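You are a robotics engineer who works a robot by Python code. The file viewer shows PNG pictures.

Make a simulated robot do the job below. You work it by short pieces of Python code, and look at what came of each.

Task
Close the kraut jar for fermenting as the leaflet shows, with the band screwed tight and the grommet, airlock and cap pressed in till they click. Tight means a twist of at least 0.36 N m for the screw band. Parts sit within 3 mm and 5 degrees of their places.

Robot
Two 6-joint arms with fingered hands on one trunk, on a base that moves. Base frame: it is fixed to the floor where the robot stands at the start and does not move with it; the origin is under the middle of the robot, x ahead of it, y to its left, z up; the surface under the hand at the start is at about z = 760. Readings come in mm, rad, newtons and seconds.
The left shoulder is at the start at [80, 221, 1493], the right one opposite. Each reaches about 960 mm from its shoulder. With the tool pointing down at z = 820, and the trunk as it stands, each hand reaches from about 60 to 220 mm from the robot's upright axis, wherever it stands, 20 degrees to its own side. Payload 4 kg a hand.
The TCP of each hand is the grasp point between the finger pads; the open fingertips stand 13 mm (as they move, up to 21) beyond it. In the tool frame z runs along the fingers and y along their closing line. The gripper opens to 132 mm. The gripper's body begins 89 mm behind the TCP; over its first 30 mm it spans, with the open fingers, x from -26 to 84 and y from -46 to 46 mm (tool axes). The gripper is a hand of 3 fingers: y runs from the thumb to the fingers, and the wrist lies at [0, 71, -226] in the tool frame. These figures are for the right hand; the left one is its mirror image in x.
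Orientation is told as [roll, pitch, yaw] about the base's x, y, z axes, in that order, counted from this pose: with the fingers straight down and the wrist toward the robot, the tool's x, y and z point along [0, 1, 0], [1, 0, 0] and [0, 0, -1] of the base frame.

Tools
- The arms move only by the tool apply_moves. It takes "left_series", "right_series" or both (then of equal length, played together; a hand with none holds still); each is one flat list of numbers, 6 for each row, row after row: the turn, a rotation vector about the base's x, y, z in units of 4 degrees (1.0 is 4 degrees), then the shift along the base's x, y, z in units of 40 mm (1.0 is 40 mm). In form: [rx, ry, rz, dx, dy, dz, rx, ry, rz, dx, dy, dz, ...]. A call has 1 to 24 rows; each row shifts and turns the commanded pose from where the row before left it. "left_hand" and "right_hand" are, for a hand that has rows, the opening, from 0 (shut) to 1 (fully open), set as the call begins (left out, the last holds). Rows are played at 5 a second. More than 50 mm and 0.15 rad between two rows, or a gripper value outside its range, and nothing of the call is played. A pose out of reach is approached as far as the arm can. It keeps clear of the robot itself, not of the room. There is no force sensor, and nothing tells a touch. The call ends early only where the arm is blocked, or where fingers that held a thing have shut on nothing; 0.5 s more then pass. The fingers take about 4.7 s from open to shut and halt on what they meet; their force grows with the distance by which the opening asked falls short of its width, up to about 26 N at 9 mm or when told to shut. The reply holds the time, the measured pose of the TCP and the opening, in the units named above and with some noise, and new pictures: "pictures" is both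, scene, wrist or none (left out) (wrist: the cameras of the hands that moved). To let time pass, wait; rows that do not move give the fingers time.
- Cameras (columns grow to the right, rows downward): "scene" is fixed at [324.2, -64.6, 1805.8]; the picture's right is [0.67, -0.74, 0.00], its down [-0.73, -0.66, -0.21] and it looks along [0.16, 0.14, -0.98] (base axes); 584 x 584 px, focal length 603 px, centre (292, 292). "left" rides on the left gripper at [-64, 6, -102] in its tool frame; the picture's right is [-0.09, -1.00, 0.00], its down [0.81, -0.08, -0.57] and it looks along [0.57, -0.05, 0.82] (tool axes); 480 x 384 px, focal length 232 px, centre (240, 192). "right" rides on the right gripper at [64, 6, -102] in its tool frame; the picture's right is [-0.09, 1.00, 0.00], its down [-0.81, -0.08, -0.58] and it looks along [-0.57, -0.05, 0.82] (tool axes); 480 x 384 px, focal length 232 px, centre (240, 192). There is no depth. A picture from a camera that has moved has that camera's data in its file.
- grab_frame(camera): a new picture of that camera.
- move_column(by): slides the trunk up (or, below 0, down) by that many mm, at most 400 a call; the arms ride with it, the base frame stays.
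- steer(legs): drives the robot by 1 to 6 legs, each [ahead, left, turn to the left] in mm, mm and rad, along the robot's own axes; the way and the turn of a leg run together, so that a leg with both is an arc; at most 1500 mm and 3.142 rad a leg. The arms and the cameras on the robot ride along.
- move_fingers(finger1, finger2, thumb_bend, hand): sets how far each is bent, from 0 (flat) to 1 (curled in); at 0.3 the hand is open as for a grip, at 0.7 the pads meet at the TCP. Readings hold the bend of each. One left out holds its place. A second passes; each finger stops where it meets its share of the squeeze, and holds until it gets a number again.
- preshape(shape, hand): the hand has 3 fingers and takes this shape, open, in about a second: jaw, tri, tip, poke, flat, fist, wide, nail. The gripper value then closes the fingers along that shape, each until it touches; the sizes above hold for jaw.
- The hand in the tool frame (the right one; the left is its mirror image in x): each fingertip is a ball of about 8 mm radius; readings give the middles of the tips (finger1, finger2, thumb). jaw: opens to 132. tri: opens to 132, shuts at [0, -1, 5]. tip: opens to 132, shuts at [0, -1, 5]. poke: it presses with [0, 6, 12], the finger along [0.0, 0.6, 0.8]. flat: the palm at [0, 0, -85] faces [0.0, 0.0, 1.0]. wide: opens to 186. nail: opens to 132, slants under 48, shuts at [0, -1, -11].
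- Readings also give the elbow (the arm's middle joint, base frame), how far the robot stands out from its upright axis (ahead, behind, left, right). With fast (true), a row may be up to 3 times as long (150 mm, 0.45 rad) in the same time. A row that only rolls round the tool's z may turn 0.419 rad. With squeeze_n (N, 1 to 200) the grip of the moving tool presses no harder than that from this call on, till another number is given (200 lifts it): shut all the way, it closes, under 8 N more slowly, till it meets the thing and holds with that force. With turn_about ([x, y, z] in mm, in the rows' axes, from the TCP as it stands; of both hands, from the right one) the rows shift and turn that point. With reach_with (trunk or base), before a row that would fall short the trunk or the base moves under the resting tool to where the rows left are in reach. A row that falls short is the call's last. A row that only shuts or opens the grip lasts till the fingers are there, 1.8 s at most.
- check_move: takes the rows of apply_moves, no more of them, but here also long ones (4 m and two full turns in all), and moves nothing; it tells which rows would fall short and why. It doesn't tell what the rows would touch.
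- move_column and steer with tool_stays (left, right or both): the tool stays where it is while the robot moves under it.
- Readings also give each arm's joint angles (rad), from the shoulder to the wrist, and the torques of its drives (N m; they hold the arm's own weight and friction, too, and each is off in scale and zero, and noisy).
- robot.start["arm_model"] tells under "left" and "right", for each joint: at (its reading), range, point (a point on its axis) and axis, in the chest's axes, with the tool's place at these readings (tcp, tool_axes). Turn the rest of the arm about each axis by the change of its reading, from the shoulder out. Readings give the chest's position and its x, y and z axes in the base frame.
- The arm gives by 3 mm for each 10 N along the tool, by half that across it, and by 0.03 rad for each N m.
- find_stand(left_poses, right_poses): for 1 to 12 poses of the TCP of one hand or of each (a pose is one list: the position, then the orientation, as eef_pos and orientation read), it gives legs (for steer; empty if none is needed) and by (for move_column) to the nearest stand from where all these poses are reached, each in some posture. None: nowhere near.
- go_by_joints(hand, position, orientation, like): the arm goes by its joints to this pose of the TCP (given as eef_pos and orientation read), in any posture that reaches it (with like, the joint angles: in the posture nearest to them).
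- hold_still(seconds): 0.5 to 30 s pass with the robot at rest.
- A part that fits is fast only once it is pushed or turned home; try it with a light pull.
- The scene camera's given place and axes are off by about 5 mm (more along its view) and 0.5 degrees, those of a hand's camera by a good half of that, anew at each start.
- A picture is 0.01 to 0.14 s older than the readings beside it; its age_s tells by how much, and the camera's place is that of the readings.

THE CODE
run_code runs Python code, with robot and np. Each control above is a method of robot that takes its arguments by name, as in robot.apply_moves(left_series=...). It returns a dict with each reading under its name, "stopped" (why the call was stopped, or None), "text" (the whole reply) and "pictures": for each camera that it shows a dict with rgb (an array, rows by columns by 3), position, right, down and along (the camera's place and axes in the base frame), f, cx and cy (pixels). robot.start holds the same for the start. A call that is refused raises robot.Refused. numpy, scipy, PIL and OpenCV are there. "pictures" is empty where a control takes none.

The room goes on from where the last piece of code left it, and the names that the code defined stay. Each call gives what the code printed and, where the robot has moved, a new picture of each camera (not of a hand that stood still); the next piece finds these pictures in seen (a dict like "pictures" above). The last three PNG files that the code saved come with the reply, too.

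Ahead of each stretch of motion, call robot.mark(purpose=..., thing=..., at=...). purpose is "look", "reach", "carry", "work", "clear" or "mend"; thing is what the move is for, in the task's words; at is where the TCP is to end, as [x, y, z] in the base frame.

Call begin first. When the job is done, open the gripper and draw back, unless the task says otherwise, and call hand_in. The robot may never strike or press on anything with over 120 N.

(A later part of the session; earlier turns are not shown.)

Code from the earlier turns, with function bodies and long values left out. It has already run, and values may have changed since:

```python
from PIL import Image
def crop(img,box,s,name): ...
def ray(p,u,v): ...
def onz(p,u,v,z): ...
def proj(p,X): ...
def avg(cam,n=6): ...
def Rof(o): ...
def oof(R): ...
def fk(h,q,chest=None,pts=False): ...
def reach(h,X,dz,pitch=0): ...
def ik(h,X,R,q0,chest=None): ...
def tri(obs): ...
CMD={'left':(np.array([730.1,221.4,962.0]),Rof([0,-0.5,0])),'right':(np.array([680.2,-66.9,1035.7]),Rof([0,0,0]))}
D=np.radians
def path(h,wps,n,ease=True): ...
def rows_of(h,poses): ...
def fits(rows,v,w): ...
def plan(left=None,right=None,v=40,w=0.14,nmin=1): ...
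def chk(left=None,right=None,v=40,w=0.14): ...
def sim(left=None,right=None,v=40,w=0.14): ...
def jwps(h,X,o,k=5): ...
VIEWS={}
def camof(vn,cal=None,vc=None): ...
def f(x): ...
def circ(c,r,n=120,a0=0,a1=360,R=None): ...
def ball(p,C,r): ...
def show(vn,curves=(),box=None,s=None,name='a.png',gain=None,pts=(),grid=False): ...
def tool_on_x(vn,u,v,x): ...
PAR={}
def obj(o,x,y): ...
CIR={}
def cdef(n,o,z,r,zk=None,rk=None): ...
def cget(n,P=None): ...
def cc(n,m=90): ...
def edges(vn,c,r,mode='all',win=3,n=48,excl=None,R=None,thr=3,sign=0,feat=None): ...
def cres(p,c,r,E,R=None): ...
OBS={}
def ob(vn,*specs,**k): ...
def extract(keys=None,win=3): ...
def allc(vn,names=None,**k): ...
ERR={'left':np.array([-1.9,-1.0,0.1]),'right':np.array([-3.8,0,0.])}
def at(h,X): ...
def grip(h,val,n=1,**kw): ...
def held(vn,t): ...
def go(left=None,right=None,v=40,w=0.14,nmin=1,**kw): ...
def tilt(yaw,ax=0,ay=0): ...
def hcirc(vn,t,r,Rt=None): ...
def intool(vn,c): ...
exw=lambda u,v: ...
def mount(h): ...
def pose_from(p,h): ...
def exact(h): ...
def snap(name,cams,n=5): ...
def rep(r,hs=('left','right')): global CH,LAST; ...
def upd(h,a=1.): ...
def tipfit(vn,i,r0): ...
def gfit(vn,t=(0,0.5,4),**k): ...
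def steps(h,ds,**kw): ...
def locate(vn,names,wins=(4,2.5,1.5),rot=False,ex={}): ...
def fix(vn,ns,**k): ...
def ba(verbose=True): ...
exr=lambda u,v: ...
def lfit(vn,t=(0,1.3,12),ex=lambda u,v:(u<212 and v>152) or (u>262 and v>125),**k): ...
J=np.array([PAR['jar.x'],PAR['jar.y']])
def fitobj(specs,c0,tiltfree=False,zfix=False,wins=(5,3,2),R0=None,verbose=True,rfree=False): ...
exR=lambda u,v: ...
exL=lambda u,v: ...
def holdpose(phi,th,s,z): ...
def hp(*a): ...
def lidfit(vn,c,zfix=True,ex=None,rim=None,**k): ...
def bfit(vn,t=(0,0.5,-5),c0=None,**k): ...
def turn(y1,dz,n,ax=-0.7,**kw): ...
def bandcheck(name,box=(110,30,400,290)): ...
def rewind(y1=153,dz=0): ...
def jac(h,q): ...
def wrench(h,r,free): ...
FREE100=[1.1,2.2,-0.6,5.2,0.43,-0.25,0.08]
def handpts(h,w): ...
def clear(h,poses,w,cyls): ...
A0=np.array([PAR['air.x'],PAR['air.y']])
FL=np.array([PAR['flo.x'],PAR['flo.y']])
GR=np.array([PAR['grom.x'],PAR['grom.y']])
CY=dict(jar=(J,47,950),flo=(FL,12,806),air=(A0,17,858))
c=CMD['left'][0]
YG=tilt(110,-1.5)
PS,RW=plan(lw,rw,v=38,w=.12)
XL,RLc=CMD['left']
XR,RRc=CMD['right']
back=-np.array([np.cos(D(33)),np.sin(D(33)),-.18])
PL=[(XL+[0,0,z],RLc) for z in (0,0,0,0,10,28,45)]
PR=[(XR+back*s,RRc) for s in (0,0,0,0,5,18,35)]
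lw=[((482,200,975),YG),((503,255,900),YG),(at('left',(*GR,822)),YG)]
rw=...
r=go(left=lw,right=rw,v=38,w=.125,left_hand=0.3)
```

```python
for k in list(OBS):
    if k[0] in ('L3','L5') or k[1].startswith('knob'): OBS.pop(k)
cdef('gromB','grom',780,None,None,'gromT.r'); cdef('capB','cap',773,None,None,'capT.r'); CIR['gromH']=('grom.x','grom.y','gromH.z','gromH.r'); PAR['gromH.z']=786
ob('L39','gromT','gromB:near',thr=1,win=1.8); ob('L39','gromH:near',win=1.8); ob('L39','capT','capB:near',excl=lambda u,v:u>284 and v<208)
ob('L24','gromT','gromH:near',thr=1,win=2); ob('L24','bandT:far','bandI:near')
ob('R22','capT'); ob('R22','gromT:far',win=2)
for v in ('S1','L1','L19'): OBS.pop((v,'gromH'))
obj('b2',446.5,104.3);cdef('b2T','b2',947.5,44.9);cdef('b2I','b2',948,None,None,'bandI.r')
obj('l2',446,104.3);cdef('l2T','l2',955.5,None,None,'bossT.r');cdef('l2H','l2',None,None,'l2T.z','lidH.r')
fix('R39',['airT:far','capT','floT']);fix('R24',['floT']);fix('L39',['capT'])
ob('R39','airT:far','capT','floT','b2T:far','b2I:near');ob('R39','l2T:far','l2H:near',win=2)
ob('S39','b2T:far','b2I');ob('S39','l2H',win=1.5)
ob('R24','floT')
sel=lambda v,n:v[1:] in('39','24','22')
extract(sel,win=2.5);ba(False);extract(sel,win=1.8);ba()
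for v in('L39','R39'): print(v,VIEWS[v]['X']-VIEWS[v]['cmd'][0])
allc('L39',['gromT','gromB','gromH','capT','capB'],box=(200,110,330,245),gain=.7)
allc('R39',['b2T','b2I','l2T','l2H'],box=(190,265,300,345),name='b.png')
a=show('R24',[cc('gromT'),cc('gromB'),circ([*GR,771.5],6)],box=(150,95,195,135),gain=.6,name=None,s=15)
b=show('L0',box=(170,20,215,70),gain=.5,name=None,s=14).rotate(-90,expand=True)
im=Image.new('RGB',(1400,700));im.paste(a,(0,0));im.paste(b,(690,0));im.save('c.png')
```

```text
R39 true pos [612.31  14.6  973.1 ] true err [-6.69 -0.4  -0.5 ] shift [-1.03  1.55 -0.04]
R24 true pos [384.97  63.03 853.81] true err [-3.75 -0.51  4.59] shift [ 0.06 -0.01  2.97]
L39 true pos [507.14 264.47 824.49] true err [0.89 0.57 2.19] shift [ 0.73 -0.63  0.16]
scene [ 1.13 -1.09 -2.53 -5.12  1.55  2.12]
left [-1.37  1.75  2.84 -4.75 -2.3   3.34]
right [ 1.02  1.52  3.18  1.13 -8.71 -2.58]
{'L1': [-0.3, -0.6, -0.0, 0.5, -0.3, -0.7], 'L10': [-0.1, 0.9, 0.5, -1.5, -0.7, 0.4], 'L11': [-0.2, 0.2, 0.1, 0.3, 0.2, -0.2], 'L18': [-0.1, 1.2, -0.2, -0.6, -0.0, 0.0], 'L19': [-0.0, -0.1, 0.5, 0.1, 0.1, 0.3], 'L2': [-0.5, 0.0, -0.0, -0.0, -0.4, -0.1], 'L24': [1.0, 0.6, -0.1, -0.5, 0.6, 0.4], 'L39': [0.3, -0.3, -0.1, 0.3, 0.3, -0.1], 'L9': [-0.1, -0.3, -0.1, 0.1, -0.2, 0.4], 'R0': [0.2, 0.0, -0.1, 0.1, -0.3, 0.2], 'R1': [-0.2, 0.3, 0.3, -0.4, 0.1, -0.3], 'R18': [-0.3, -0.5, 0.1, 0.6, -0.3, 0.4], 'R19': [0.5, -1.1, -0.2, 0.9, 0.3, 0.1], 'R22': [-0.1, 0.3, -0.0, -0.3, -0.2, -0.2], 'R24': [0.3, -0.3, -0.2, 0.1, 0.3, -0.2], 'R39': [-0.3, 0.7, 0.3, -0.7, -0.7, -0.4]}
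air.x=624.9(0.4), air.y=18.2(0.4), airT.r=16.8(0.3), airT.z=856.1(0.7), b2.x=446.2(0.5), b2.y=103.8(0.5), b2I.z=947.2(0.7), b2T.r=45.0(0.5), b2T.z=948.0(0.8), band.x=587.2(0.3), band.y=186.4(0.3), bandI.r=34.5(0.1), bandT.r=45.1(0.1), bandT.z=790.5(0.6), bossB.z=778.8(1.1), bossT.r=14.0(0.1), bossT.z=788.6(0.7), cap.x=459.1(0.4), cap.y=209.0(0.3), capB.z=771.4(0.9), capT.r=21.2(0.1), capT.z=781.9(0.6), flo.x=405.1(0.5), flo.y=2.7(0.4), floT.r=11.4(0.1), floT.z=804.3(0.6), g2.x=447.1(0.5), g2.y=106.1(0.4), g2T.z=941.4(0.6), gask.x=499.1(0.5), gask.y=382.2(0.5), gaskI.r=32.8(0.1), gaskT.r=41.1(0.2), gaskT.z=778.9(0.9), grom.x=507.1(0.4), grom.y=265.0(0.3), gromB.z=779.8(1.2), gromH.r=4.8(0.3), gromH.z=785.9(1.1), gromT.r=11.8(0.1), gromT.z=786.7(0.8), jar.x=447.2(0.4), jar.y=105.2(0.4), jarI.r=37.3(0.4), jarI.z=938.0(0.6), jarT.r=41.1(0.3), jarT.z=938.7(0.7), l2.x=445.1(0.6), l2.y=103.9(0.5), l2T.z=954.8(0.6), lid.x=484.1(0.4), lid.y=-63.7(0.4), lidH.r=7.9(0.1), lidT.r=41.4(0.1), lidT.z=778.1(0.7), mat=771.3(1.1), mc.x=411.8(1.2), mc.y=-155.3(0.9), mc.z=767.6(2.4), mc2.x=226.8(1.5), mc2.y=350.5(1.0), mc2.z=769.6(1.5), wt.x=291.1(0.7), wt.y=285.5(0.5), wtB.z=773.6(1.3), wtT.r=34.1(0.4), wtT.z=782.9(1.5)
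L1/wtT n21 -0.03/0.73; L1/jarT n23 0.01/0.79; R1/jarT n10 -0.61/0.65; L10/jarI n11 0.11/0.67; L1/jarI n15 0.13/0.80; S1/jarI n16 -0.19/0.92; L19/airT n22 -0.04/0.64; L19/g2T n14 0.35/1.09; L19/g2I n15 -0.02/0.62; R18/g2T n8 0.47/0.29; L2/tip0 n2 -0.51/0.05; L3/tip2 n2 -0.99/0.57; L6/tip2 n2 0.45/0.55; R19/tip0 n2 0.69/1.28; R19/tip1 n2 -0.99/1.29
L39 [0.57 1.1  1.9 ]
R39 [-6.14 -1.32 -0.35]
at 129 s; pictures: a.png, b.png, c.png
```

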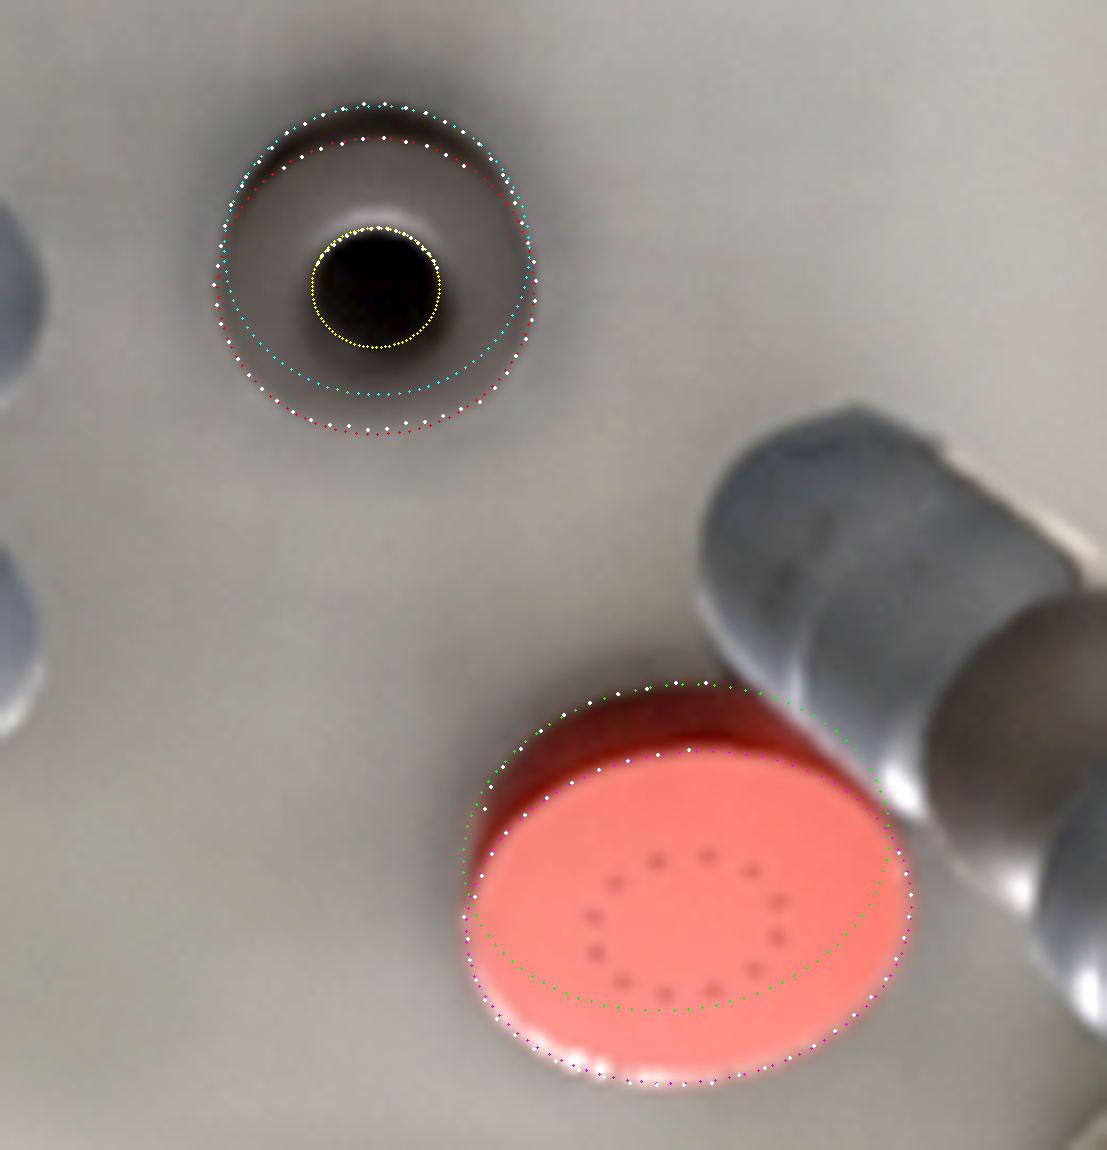

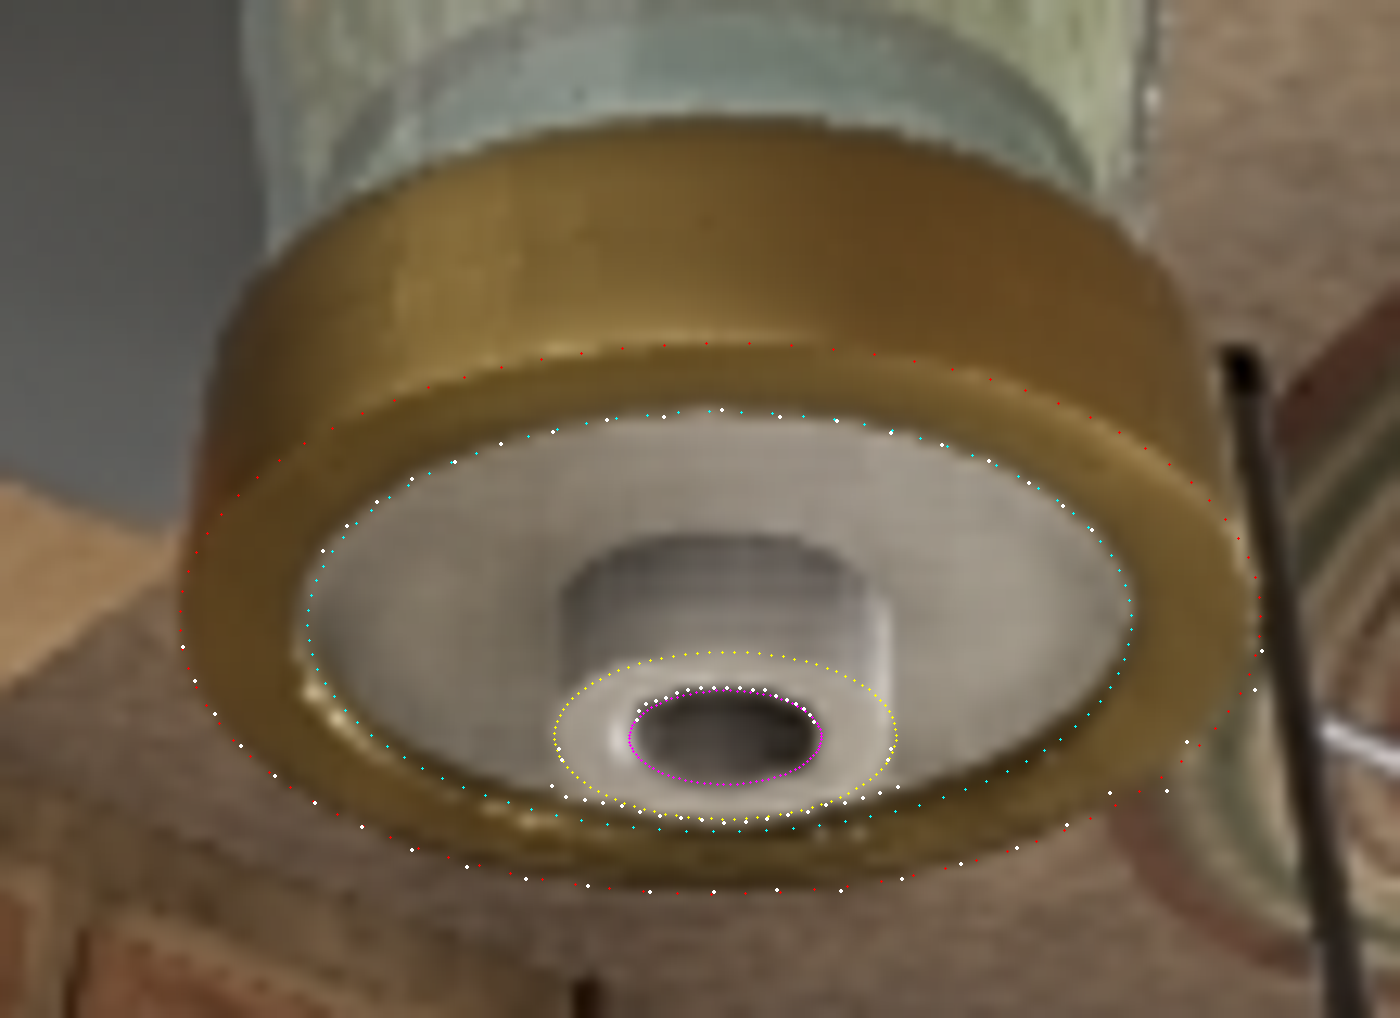

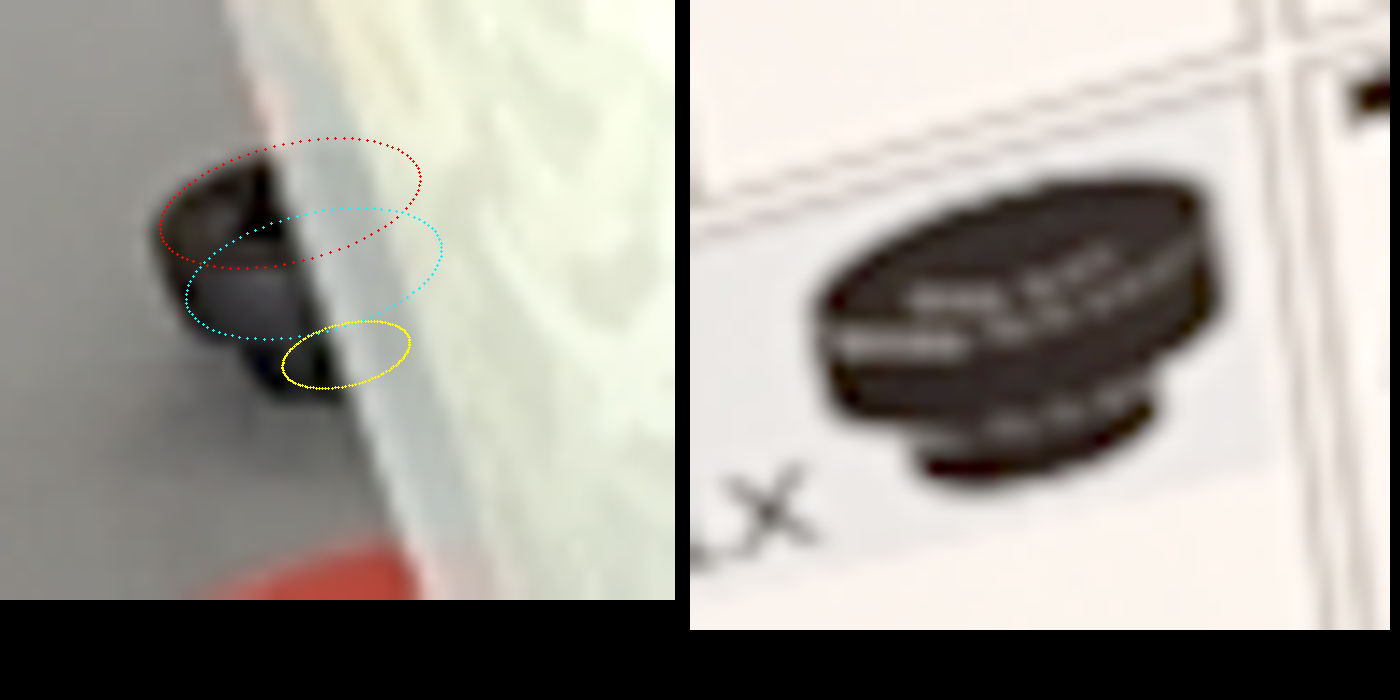

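```python
GR=np.array([PAR['grom.x'],PAR['grom.y']])
ERR['left']=np.array([.7,1.0,1.4])
YM=tilt(110,-2.3); RM=Rof(D(YM))
T=np.array([*GR,783.6])-RM@[0,1.7,4.5]
r=go(left=[(at('left',T+[0,0,14]),YM),(at('left',T),YM)],v=9,left_hand=0.24)
L40,=snap('40',['left'])
fix('L40',['capT'],ex={'capT':lambda u,v:u>285})
def grfit(vn,c,ex=None,**k):
    F=fitobj([(vn,0,11.8,'all',dict(n=60,excl=ex,thr=1)),(vn,-6.9,11.8,'near',dict(n=60,excl=ex,thr=1)),(vn,-.8,4.8,'near',dict(n=40))],c,**k); print(vn,'in tool',intool(vn,F['c'])); return F
F=grfit('L40',[*GR,786.7],zfix=True,wins=(3,2,1.5))
print([held('L40',t) for t in L40['tips']])
show('L40',F['curves']+[cc('capT')],box=(170,110,330,280),gain=.7,pts=F['E']['L40'])
```

```text
t 130.7 stopped None chest [3.6, 1.3, 1491.6]
left pos [508.4  264.72 789.18] err [1.34 2.53 2.55] ori [ -0.24  -2.2  109.92] w 30.4 
   tips [[-11.6, 24.0, 4.8], [11.9, 24.3, 4.8], [-0.1, -23.3, 3.6]] 
   q [0.243, 0.14, 0.0, 1.223, 0.677, -1.339, 1.52] tau [1.24, 5.09, -0.63, 4.66, 0.45, -0.48, 0.01]
L40 true pos [508.79 263.94 789.25] true err [1.73 1.75 2.63] shift [ 0.39 -0.78  0.07]
fit [507.   265.06 786.7    0.    -0.    -0.  ] [(54, -0.15, 0.56), (22, 0.09, 0.25), (16, -0.09, 0.15)]
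L40 in tool [1.31 1.56 2.61]
[array([511.48, 290.62, 785.43]), array([489.28, 282.9 , 785.34]), array([516.78, 242.22, 784.76])]
at 131 s; pictures: scene, left, a.png
```

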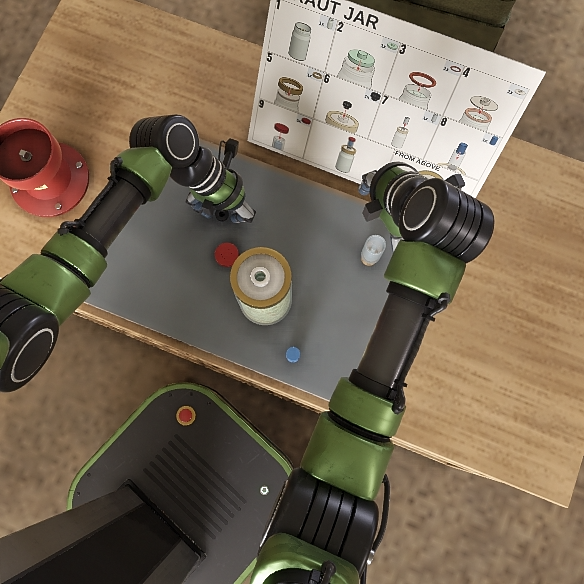

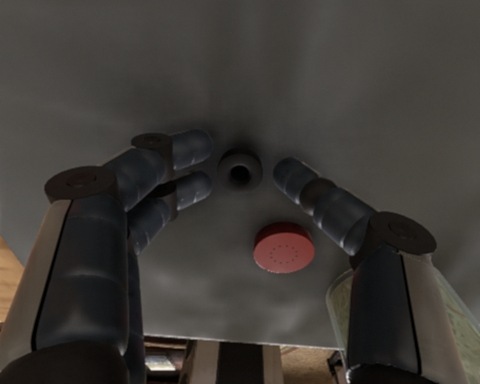

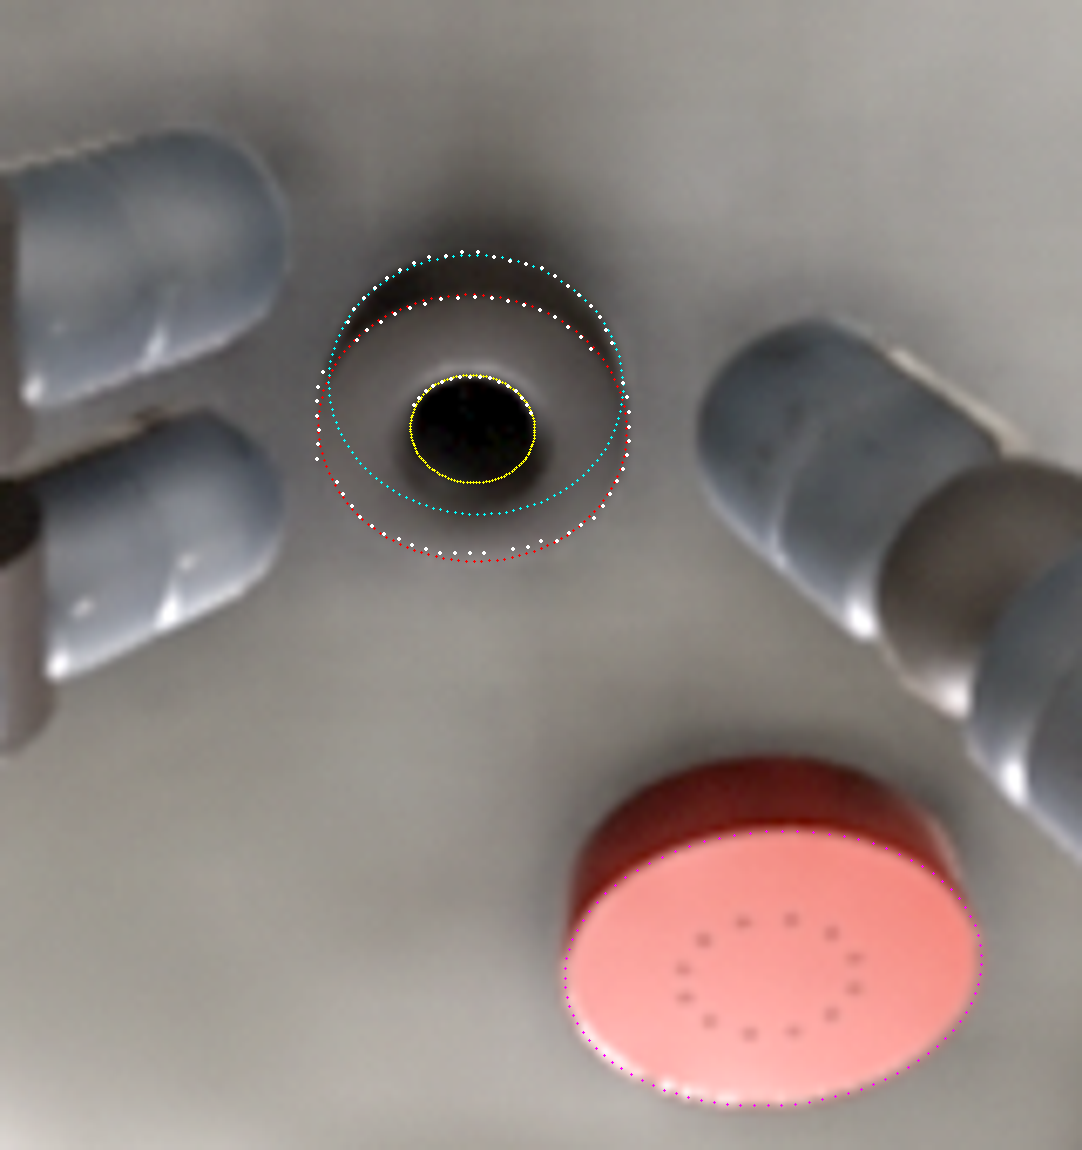

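```python
r=steps('left',[RM@[1.3,-.2,0]+[0,0,-1.8]])
r=grip('left',0.0,squeeze_n=7)
robot.mark(purpose='carry',thing='grommet',at=[445.5,102.5,964])
r=steps('left',[(0,0,z) for z in (3,6,8)])
L41,R41=snap('41',['left','right'])
exg=lambda u,v:(u<230 and 140<v<190) or (u>256 and 160<v<190)
F=grfit('L41',held('L41',[0,1.5,1.3]),ex=exg,tiltfree=True,wins=(4,2,1.5))
fix('R41',['airT:far','capT','floT'])
show('L41',F['curves'],box=(180,115,300,215),gain=.7,pts=F['E']['L41'],grid=True)
show('R41',F['curves'],box=(115,205,175,265),gain=.6,name='b.png')
```

```text
t 131.4 stopped None chest [3.4, 1.3, 1491.6]
left pos [507.49 262.4  787.09] err [1.59 0.84 2.27] ori [ -0.24  -2.13 109.83] w 30.4 
   tips [[-11.6, 24.0, 4.8], [11.9, 24.3, 4.8], [-0.1, -23.3, 3.6]] 
   q [0.241, 0.134, 0.0, 1.223, 0.679, -1.335, 1.518] tau [0.77, 5.39, -0.56, 4.38, 0.38, -0.34, -0.01]
t 132.8 stopped None chest [3.5, 1.3, 1491.6]
left pos [507.61 262.58 786.13] err [1.7  1.02 1.31] ori [ -0.29  -2.14 109.9 ] w 16.6 
   tips [[-12.3, 15.5, 5.0], [12.5, 15.9, 5.2], [-0.2, -16.0, 3.0]] 
   q [0.241, 0.136, 0.0, 1.222, 0.679, -1.333, 1.517] tau [1.25, 4.88, -0.94, 5.38, 0.41, -0.46, 0.08]
t 134.0 stopped None chest [3.4, 1.2, 1491.6]
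left pos [506.01 261.67 804.31] err [0.11 0.11 2.49] ori [ -0.22  -2.07 109.85] w 16.1 
   tips [[-12.3, 15.5, 5.0], [12.5, 15.9, 5.2], [0.0, -17.0, 4.3]] 
   q [0.239, 0.115, 0.0, 1.299, 0.67, -1.377, 1.555] tau [1.09, 5.38, -0.37, 4.69, 0.46, -0.35, 0.11]
fit [505.58 263.42 802.42   0.7   -1.58  -0.  ] [(24, -0.02, 0.4), (16, -0.0, 0.1), (13, 0.01, 0.33)]
L41 in tool [-0.18  1.72  1.96]
R41 true pos [612.82  14.27 973.01] true err [-6.18 -0.73 -0.59] shift [-0.78  1.26 -0.15]
at 134 s; pictures: scene, left, a.png, b.png
```

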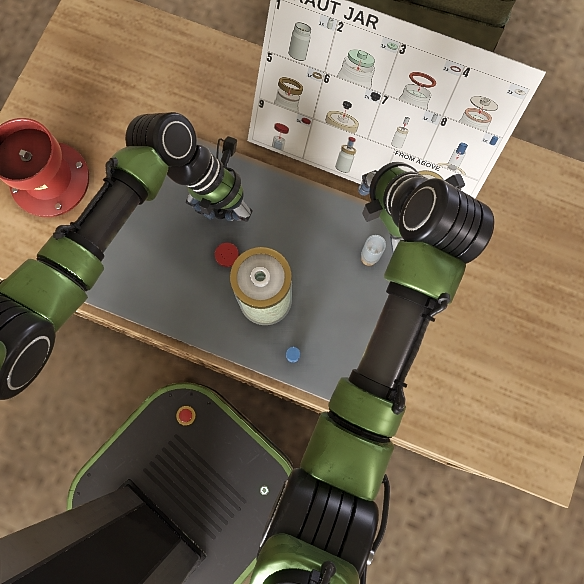

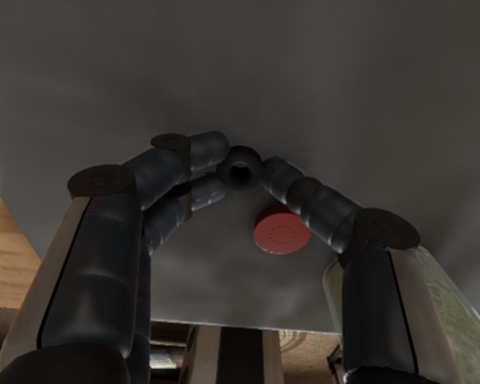

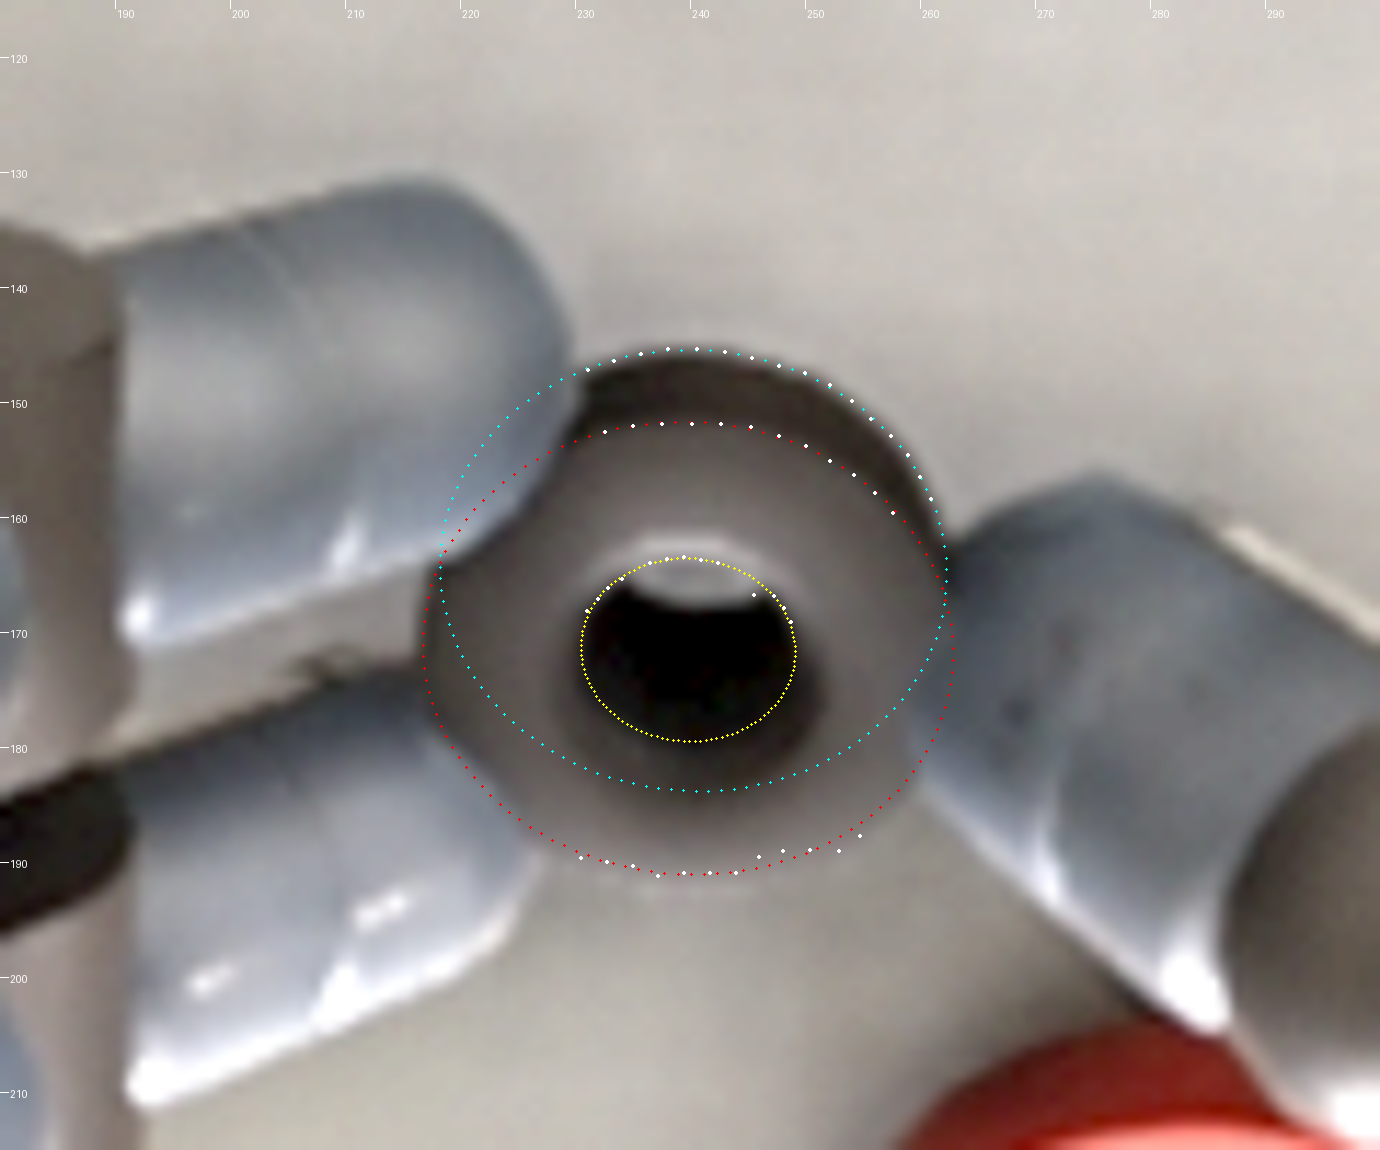

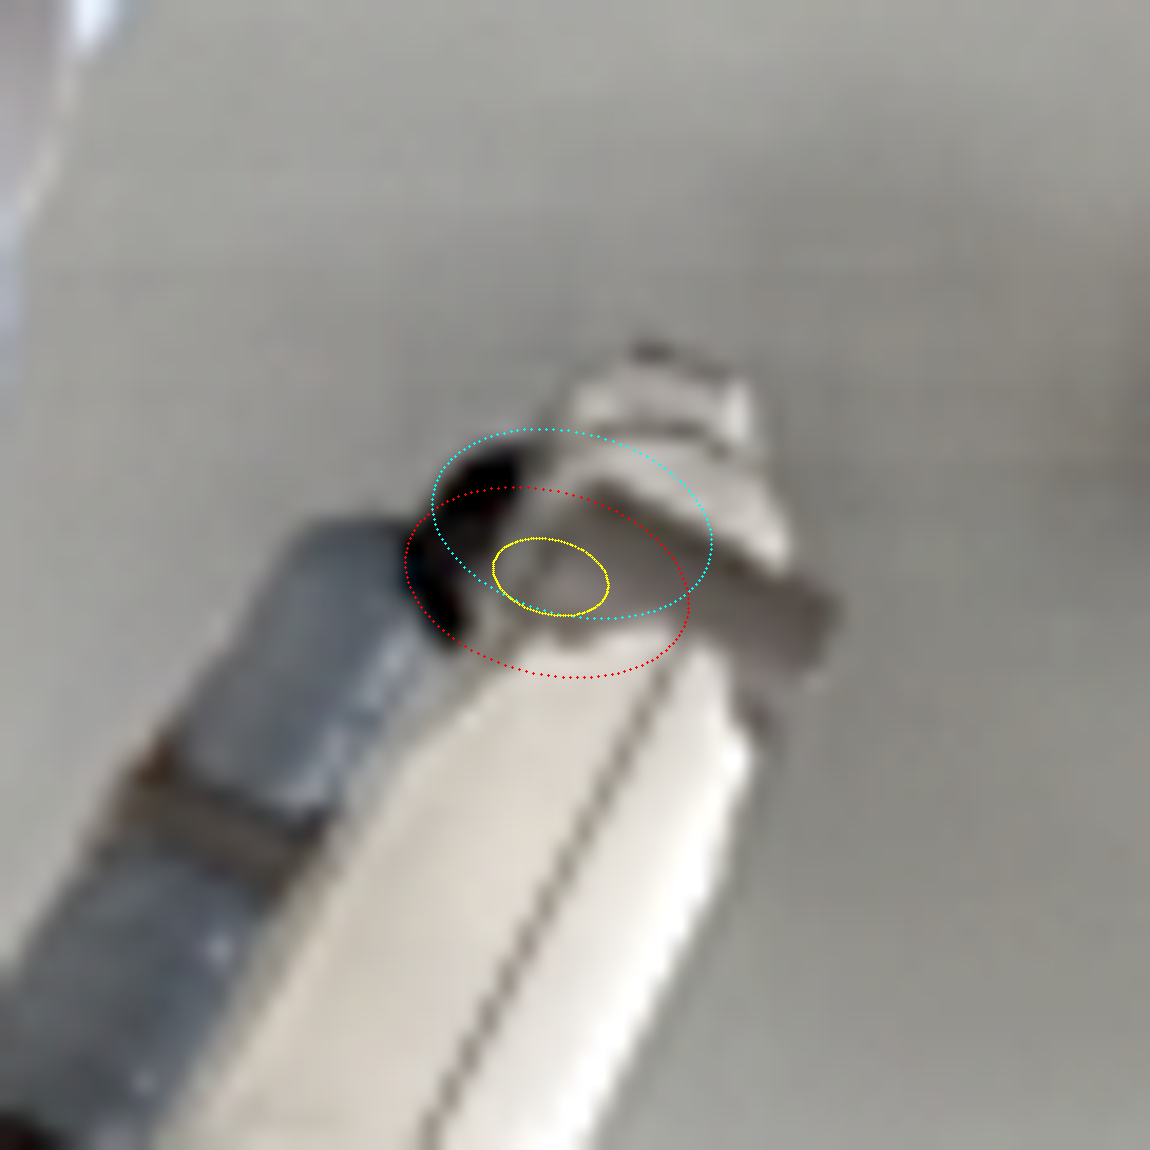

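```python
tm=np.array([-0.3,1.7,1.3])
LC=np.array([PAR['l2.x'],PAR['l2.y']])
ERR['left']=np.array([.7,0.,1.5])
T=np.array([*LC,977])-RM@tm
r=go(left=[((498,245,890),YM),((478,190,975),YM),((452,120,995),YM),(at('left',T),YM)],v=28)
def gcheck(name,g=None):
    snap(name,['left','right']); vl,vr='L'+name,'R'+name
    fix(vr,['airT:far','capT','floT','b2I:near'])
    exb=lambda u,v:(u<232 and 125<v<232) or (u>256 and v>150)
    fix(vl,['b2I:near','capT','b2T:far'],ex={'b2T':exb,'b2I':exb})
    F=grfit(vl,held(vl,tm) if g is None else g,ex=exg,zfix=True,wins=(2,1.5))
    g=F['c']; print('grommet',g,'off',g[:2]-LC)
    cs=F['curves'][:2]+[circ(g-[0,0,16],6.8),cc('l2T'),cc('l2H'),cc('b2I'),circ([*LC,944.8],14)]
    show(vl,cs,box=(170,90,310,215),gain=.7,grid=True)
    show(vr,cs,box=(205,285,290,365),gain=.7,name='b.png',grid=True)
    return g
g=gcheck('42')
```

```text
t 137.1 stopped None chest [3.0, 0.8, 1491.6]
left pos [446.73 102.38 976.39] err [ 1.99  0.25 -0.34] ori [ -0.14  -2.18 109.86] w 16.1 
   tips [[-12.3, 15.5, 5.0], [12.5, 15.9, 5.2], [0.0, -17.0, 4.3]] 
   q [-0.176, -0.061, 0.0, 2.005, 0.559, -1.571, 2.199] tau [0.97, 1.35, -0.19, 5.83, 0.43, -0.12, 0.14]
R42 true pos [612.49  14.64 972.61] true err [-6.51 -0.36 -0.99] shift [0.17 1.41 0.81]
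L42 true pos [445.92 102.75 976.94] true err [1.19 0.62 0.21] shift [-0.8   0.38  0.55]
fit [445.73 104.47 975.71  -0.     0.     0.  ] [(18, 0.92, 0.68), (16, 0.25, 0.36), (16, 0.04, 0.16)]
L42 in tool [-0.4   1.64  1.3 ]
grommet [445.73 104.47 975.71] off [0.61 0.6 ]
at 137 s; pictures: scene, left, a.png, b.png
```

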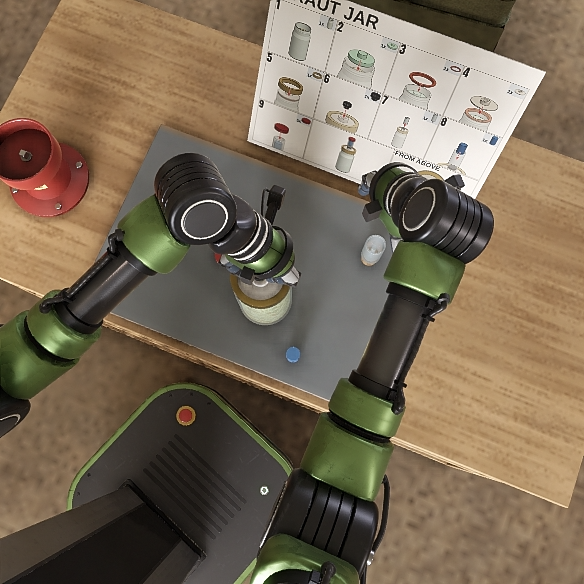

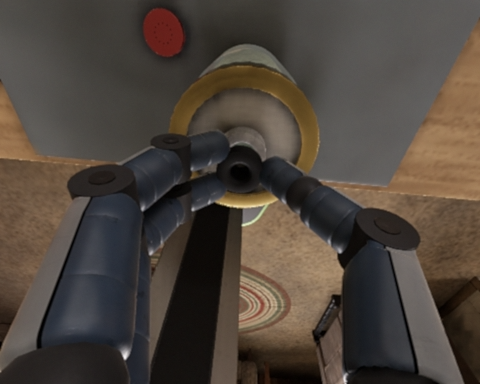

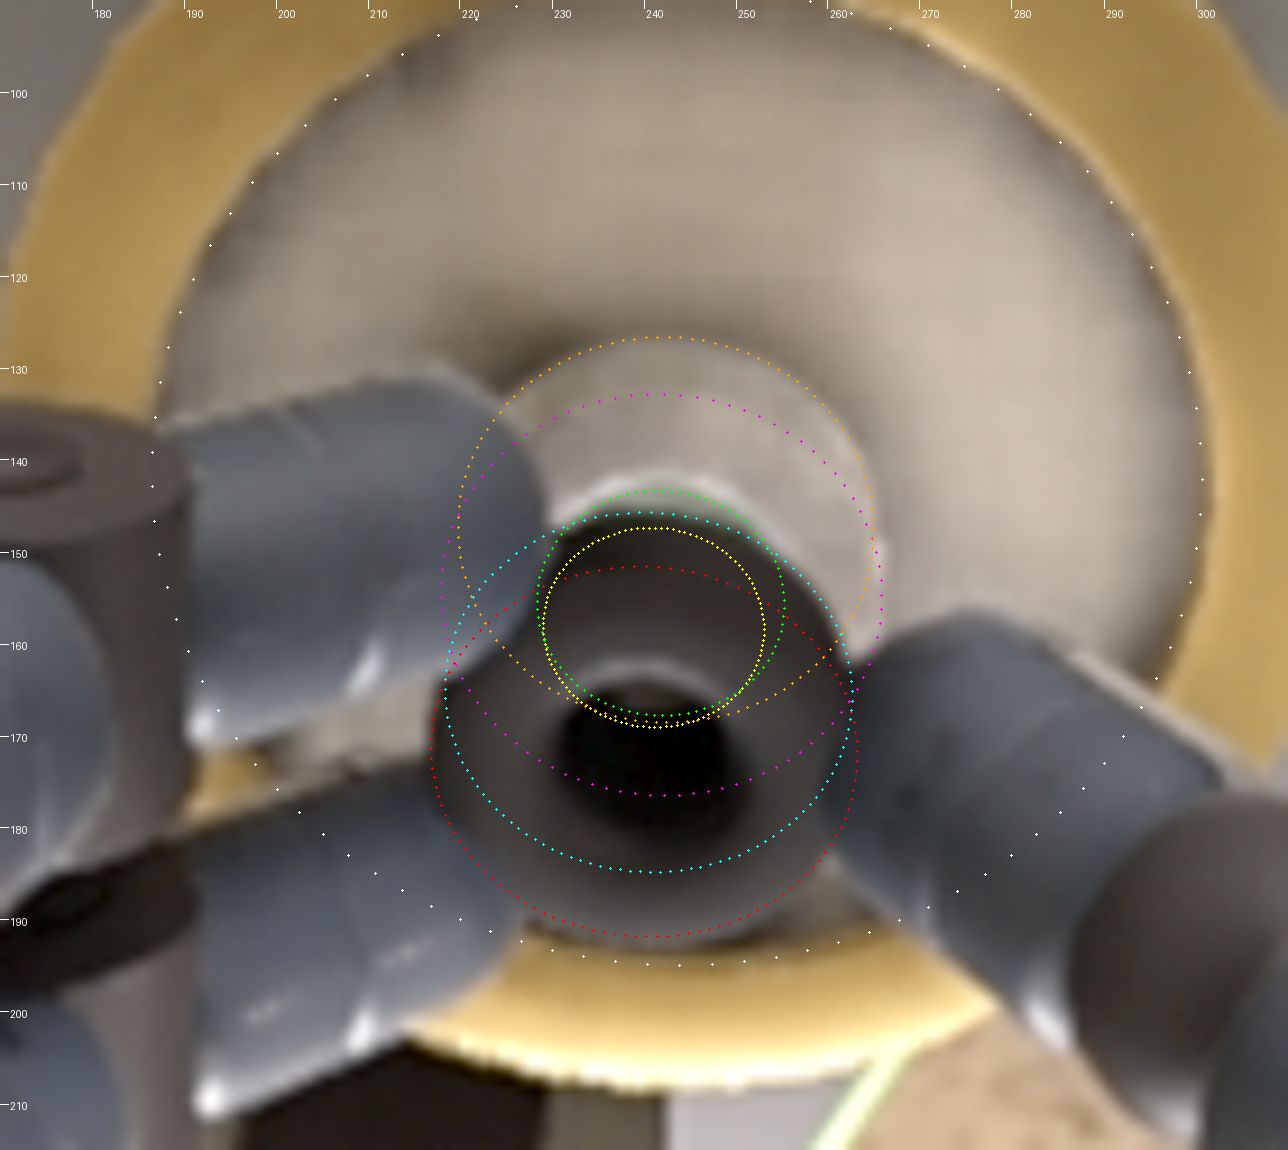

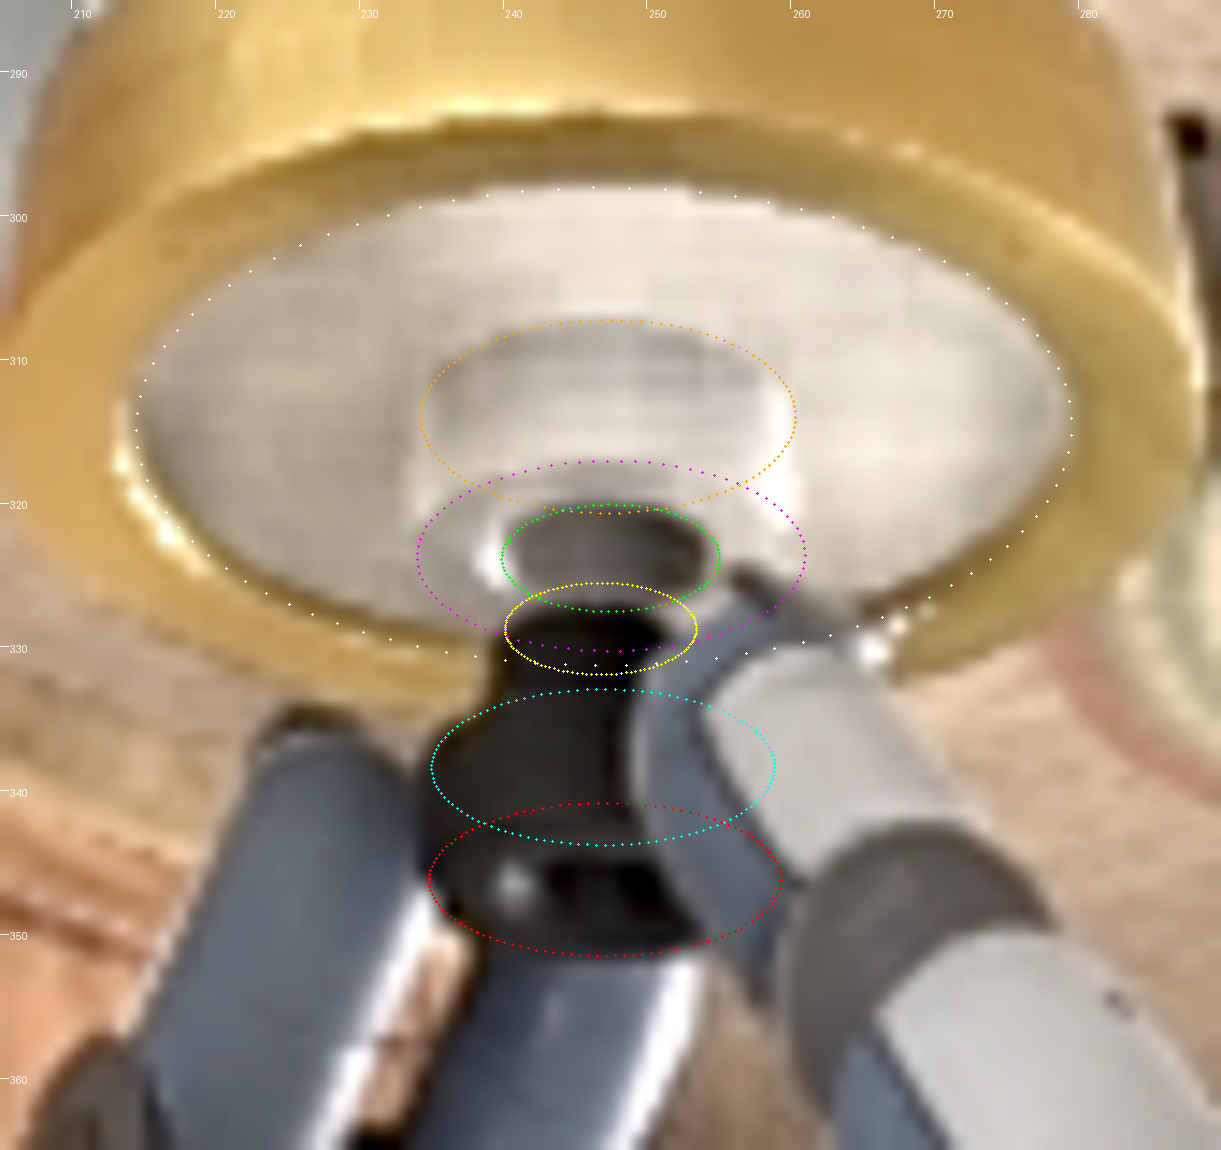

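```python
r=steps('left',[(-1.2,-1.0,-3.2)])
g=gcheck('43')
```

```text
t 137.8 stopped None chest [3.0, 0.8, 1491.6]
left pos [444.22 101.97 974.72] err [0.68 0.84 1.19] ori [ -0.21  -2.21 109.88] w 16.1 
   tips [[-12.3, 15.5, 5.0], [12.5, 15.9, 5.2], [0.0, -17.0, 4.3]] 
   q [-0.18, -0.066, 0.0, 2.005, 0.557, -1.564, 2.201] tau [0.48, 1.56, -0.16, 5.61, 0.29, -0.1, 0.18]
R43 true pos [612.44  14.56 972.66] true err [-6.56 -0.44 -0.94] shift [0.21 1.32 0.87]
L43 true pos [444.43 101.32 975.17] true err [0.9  0.19 1.64] shift [ 0.21 -0.65  0.45]
fit [444.21 103.05 973.93  -0.    -0.     0.  ] [(16, 0.11, 0.62), (16, 0.15, 0.17), (16, 0.04, 0.18)]
L43 in tool [-0.37  1.66  1.3 ]
grommet [444.21 103.05 973.93] off [-0.91 -0.83]
at 138 s; pictures: scene, a.png, b.png
```

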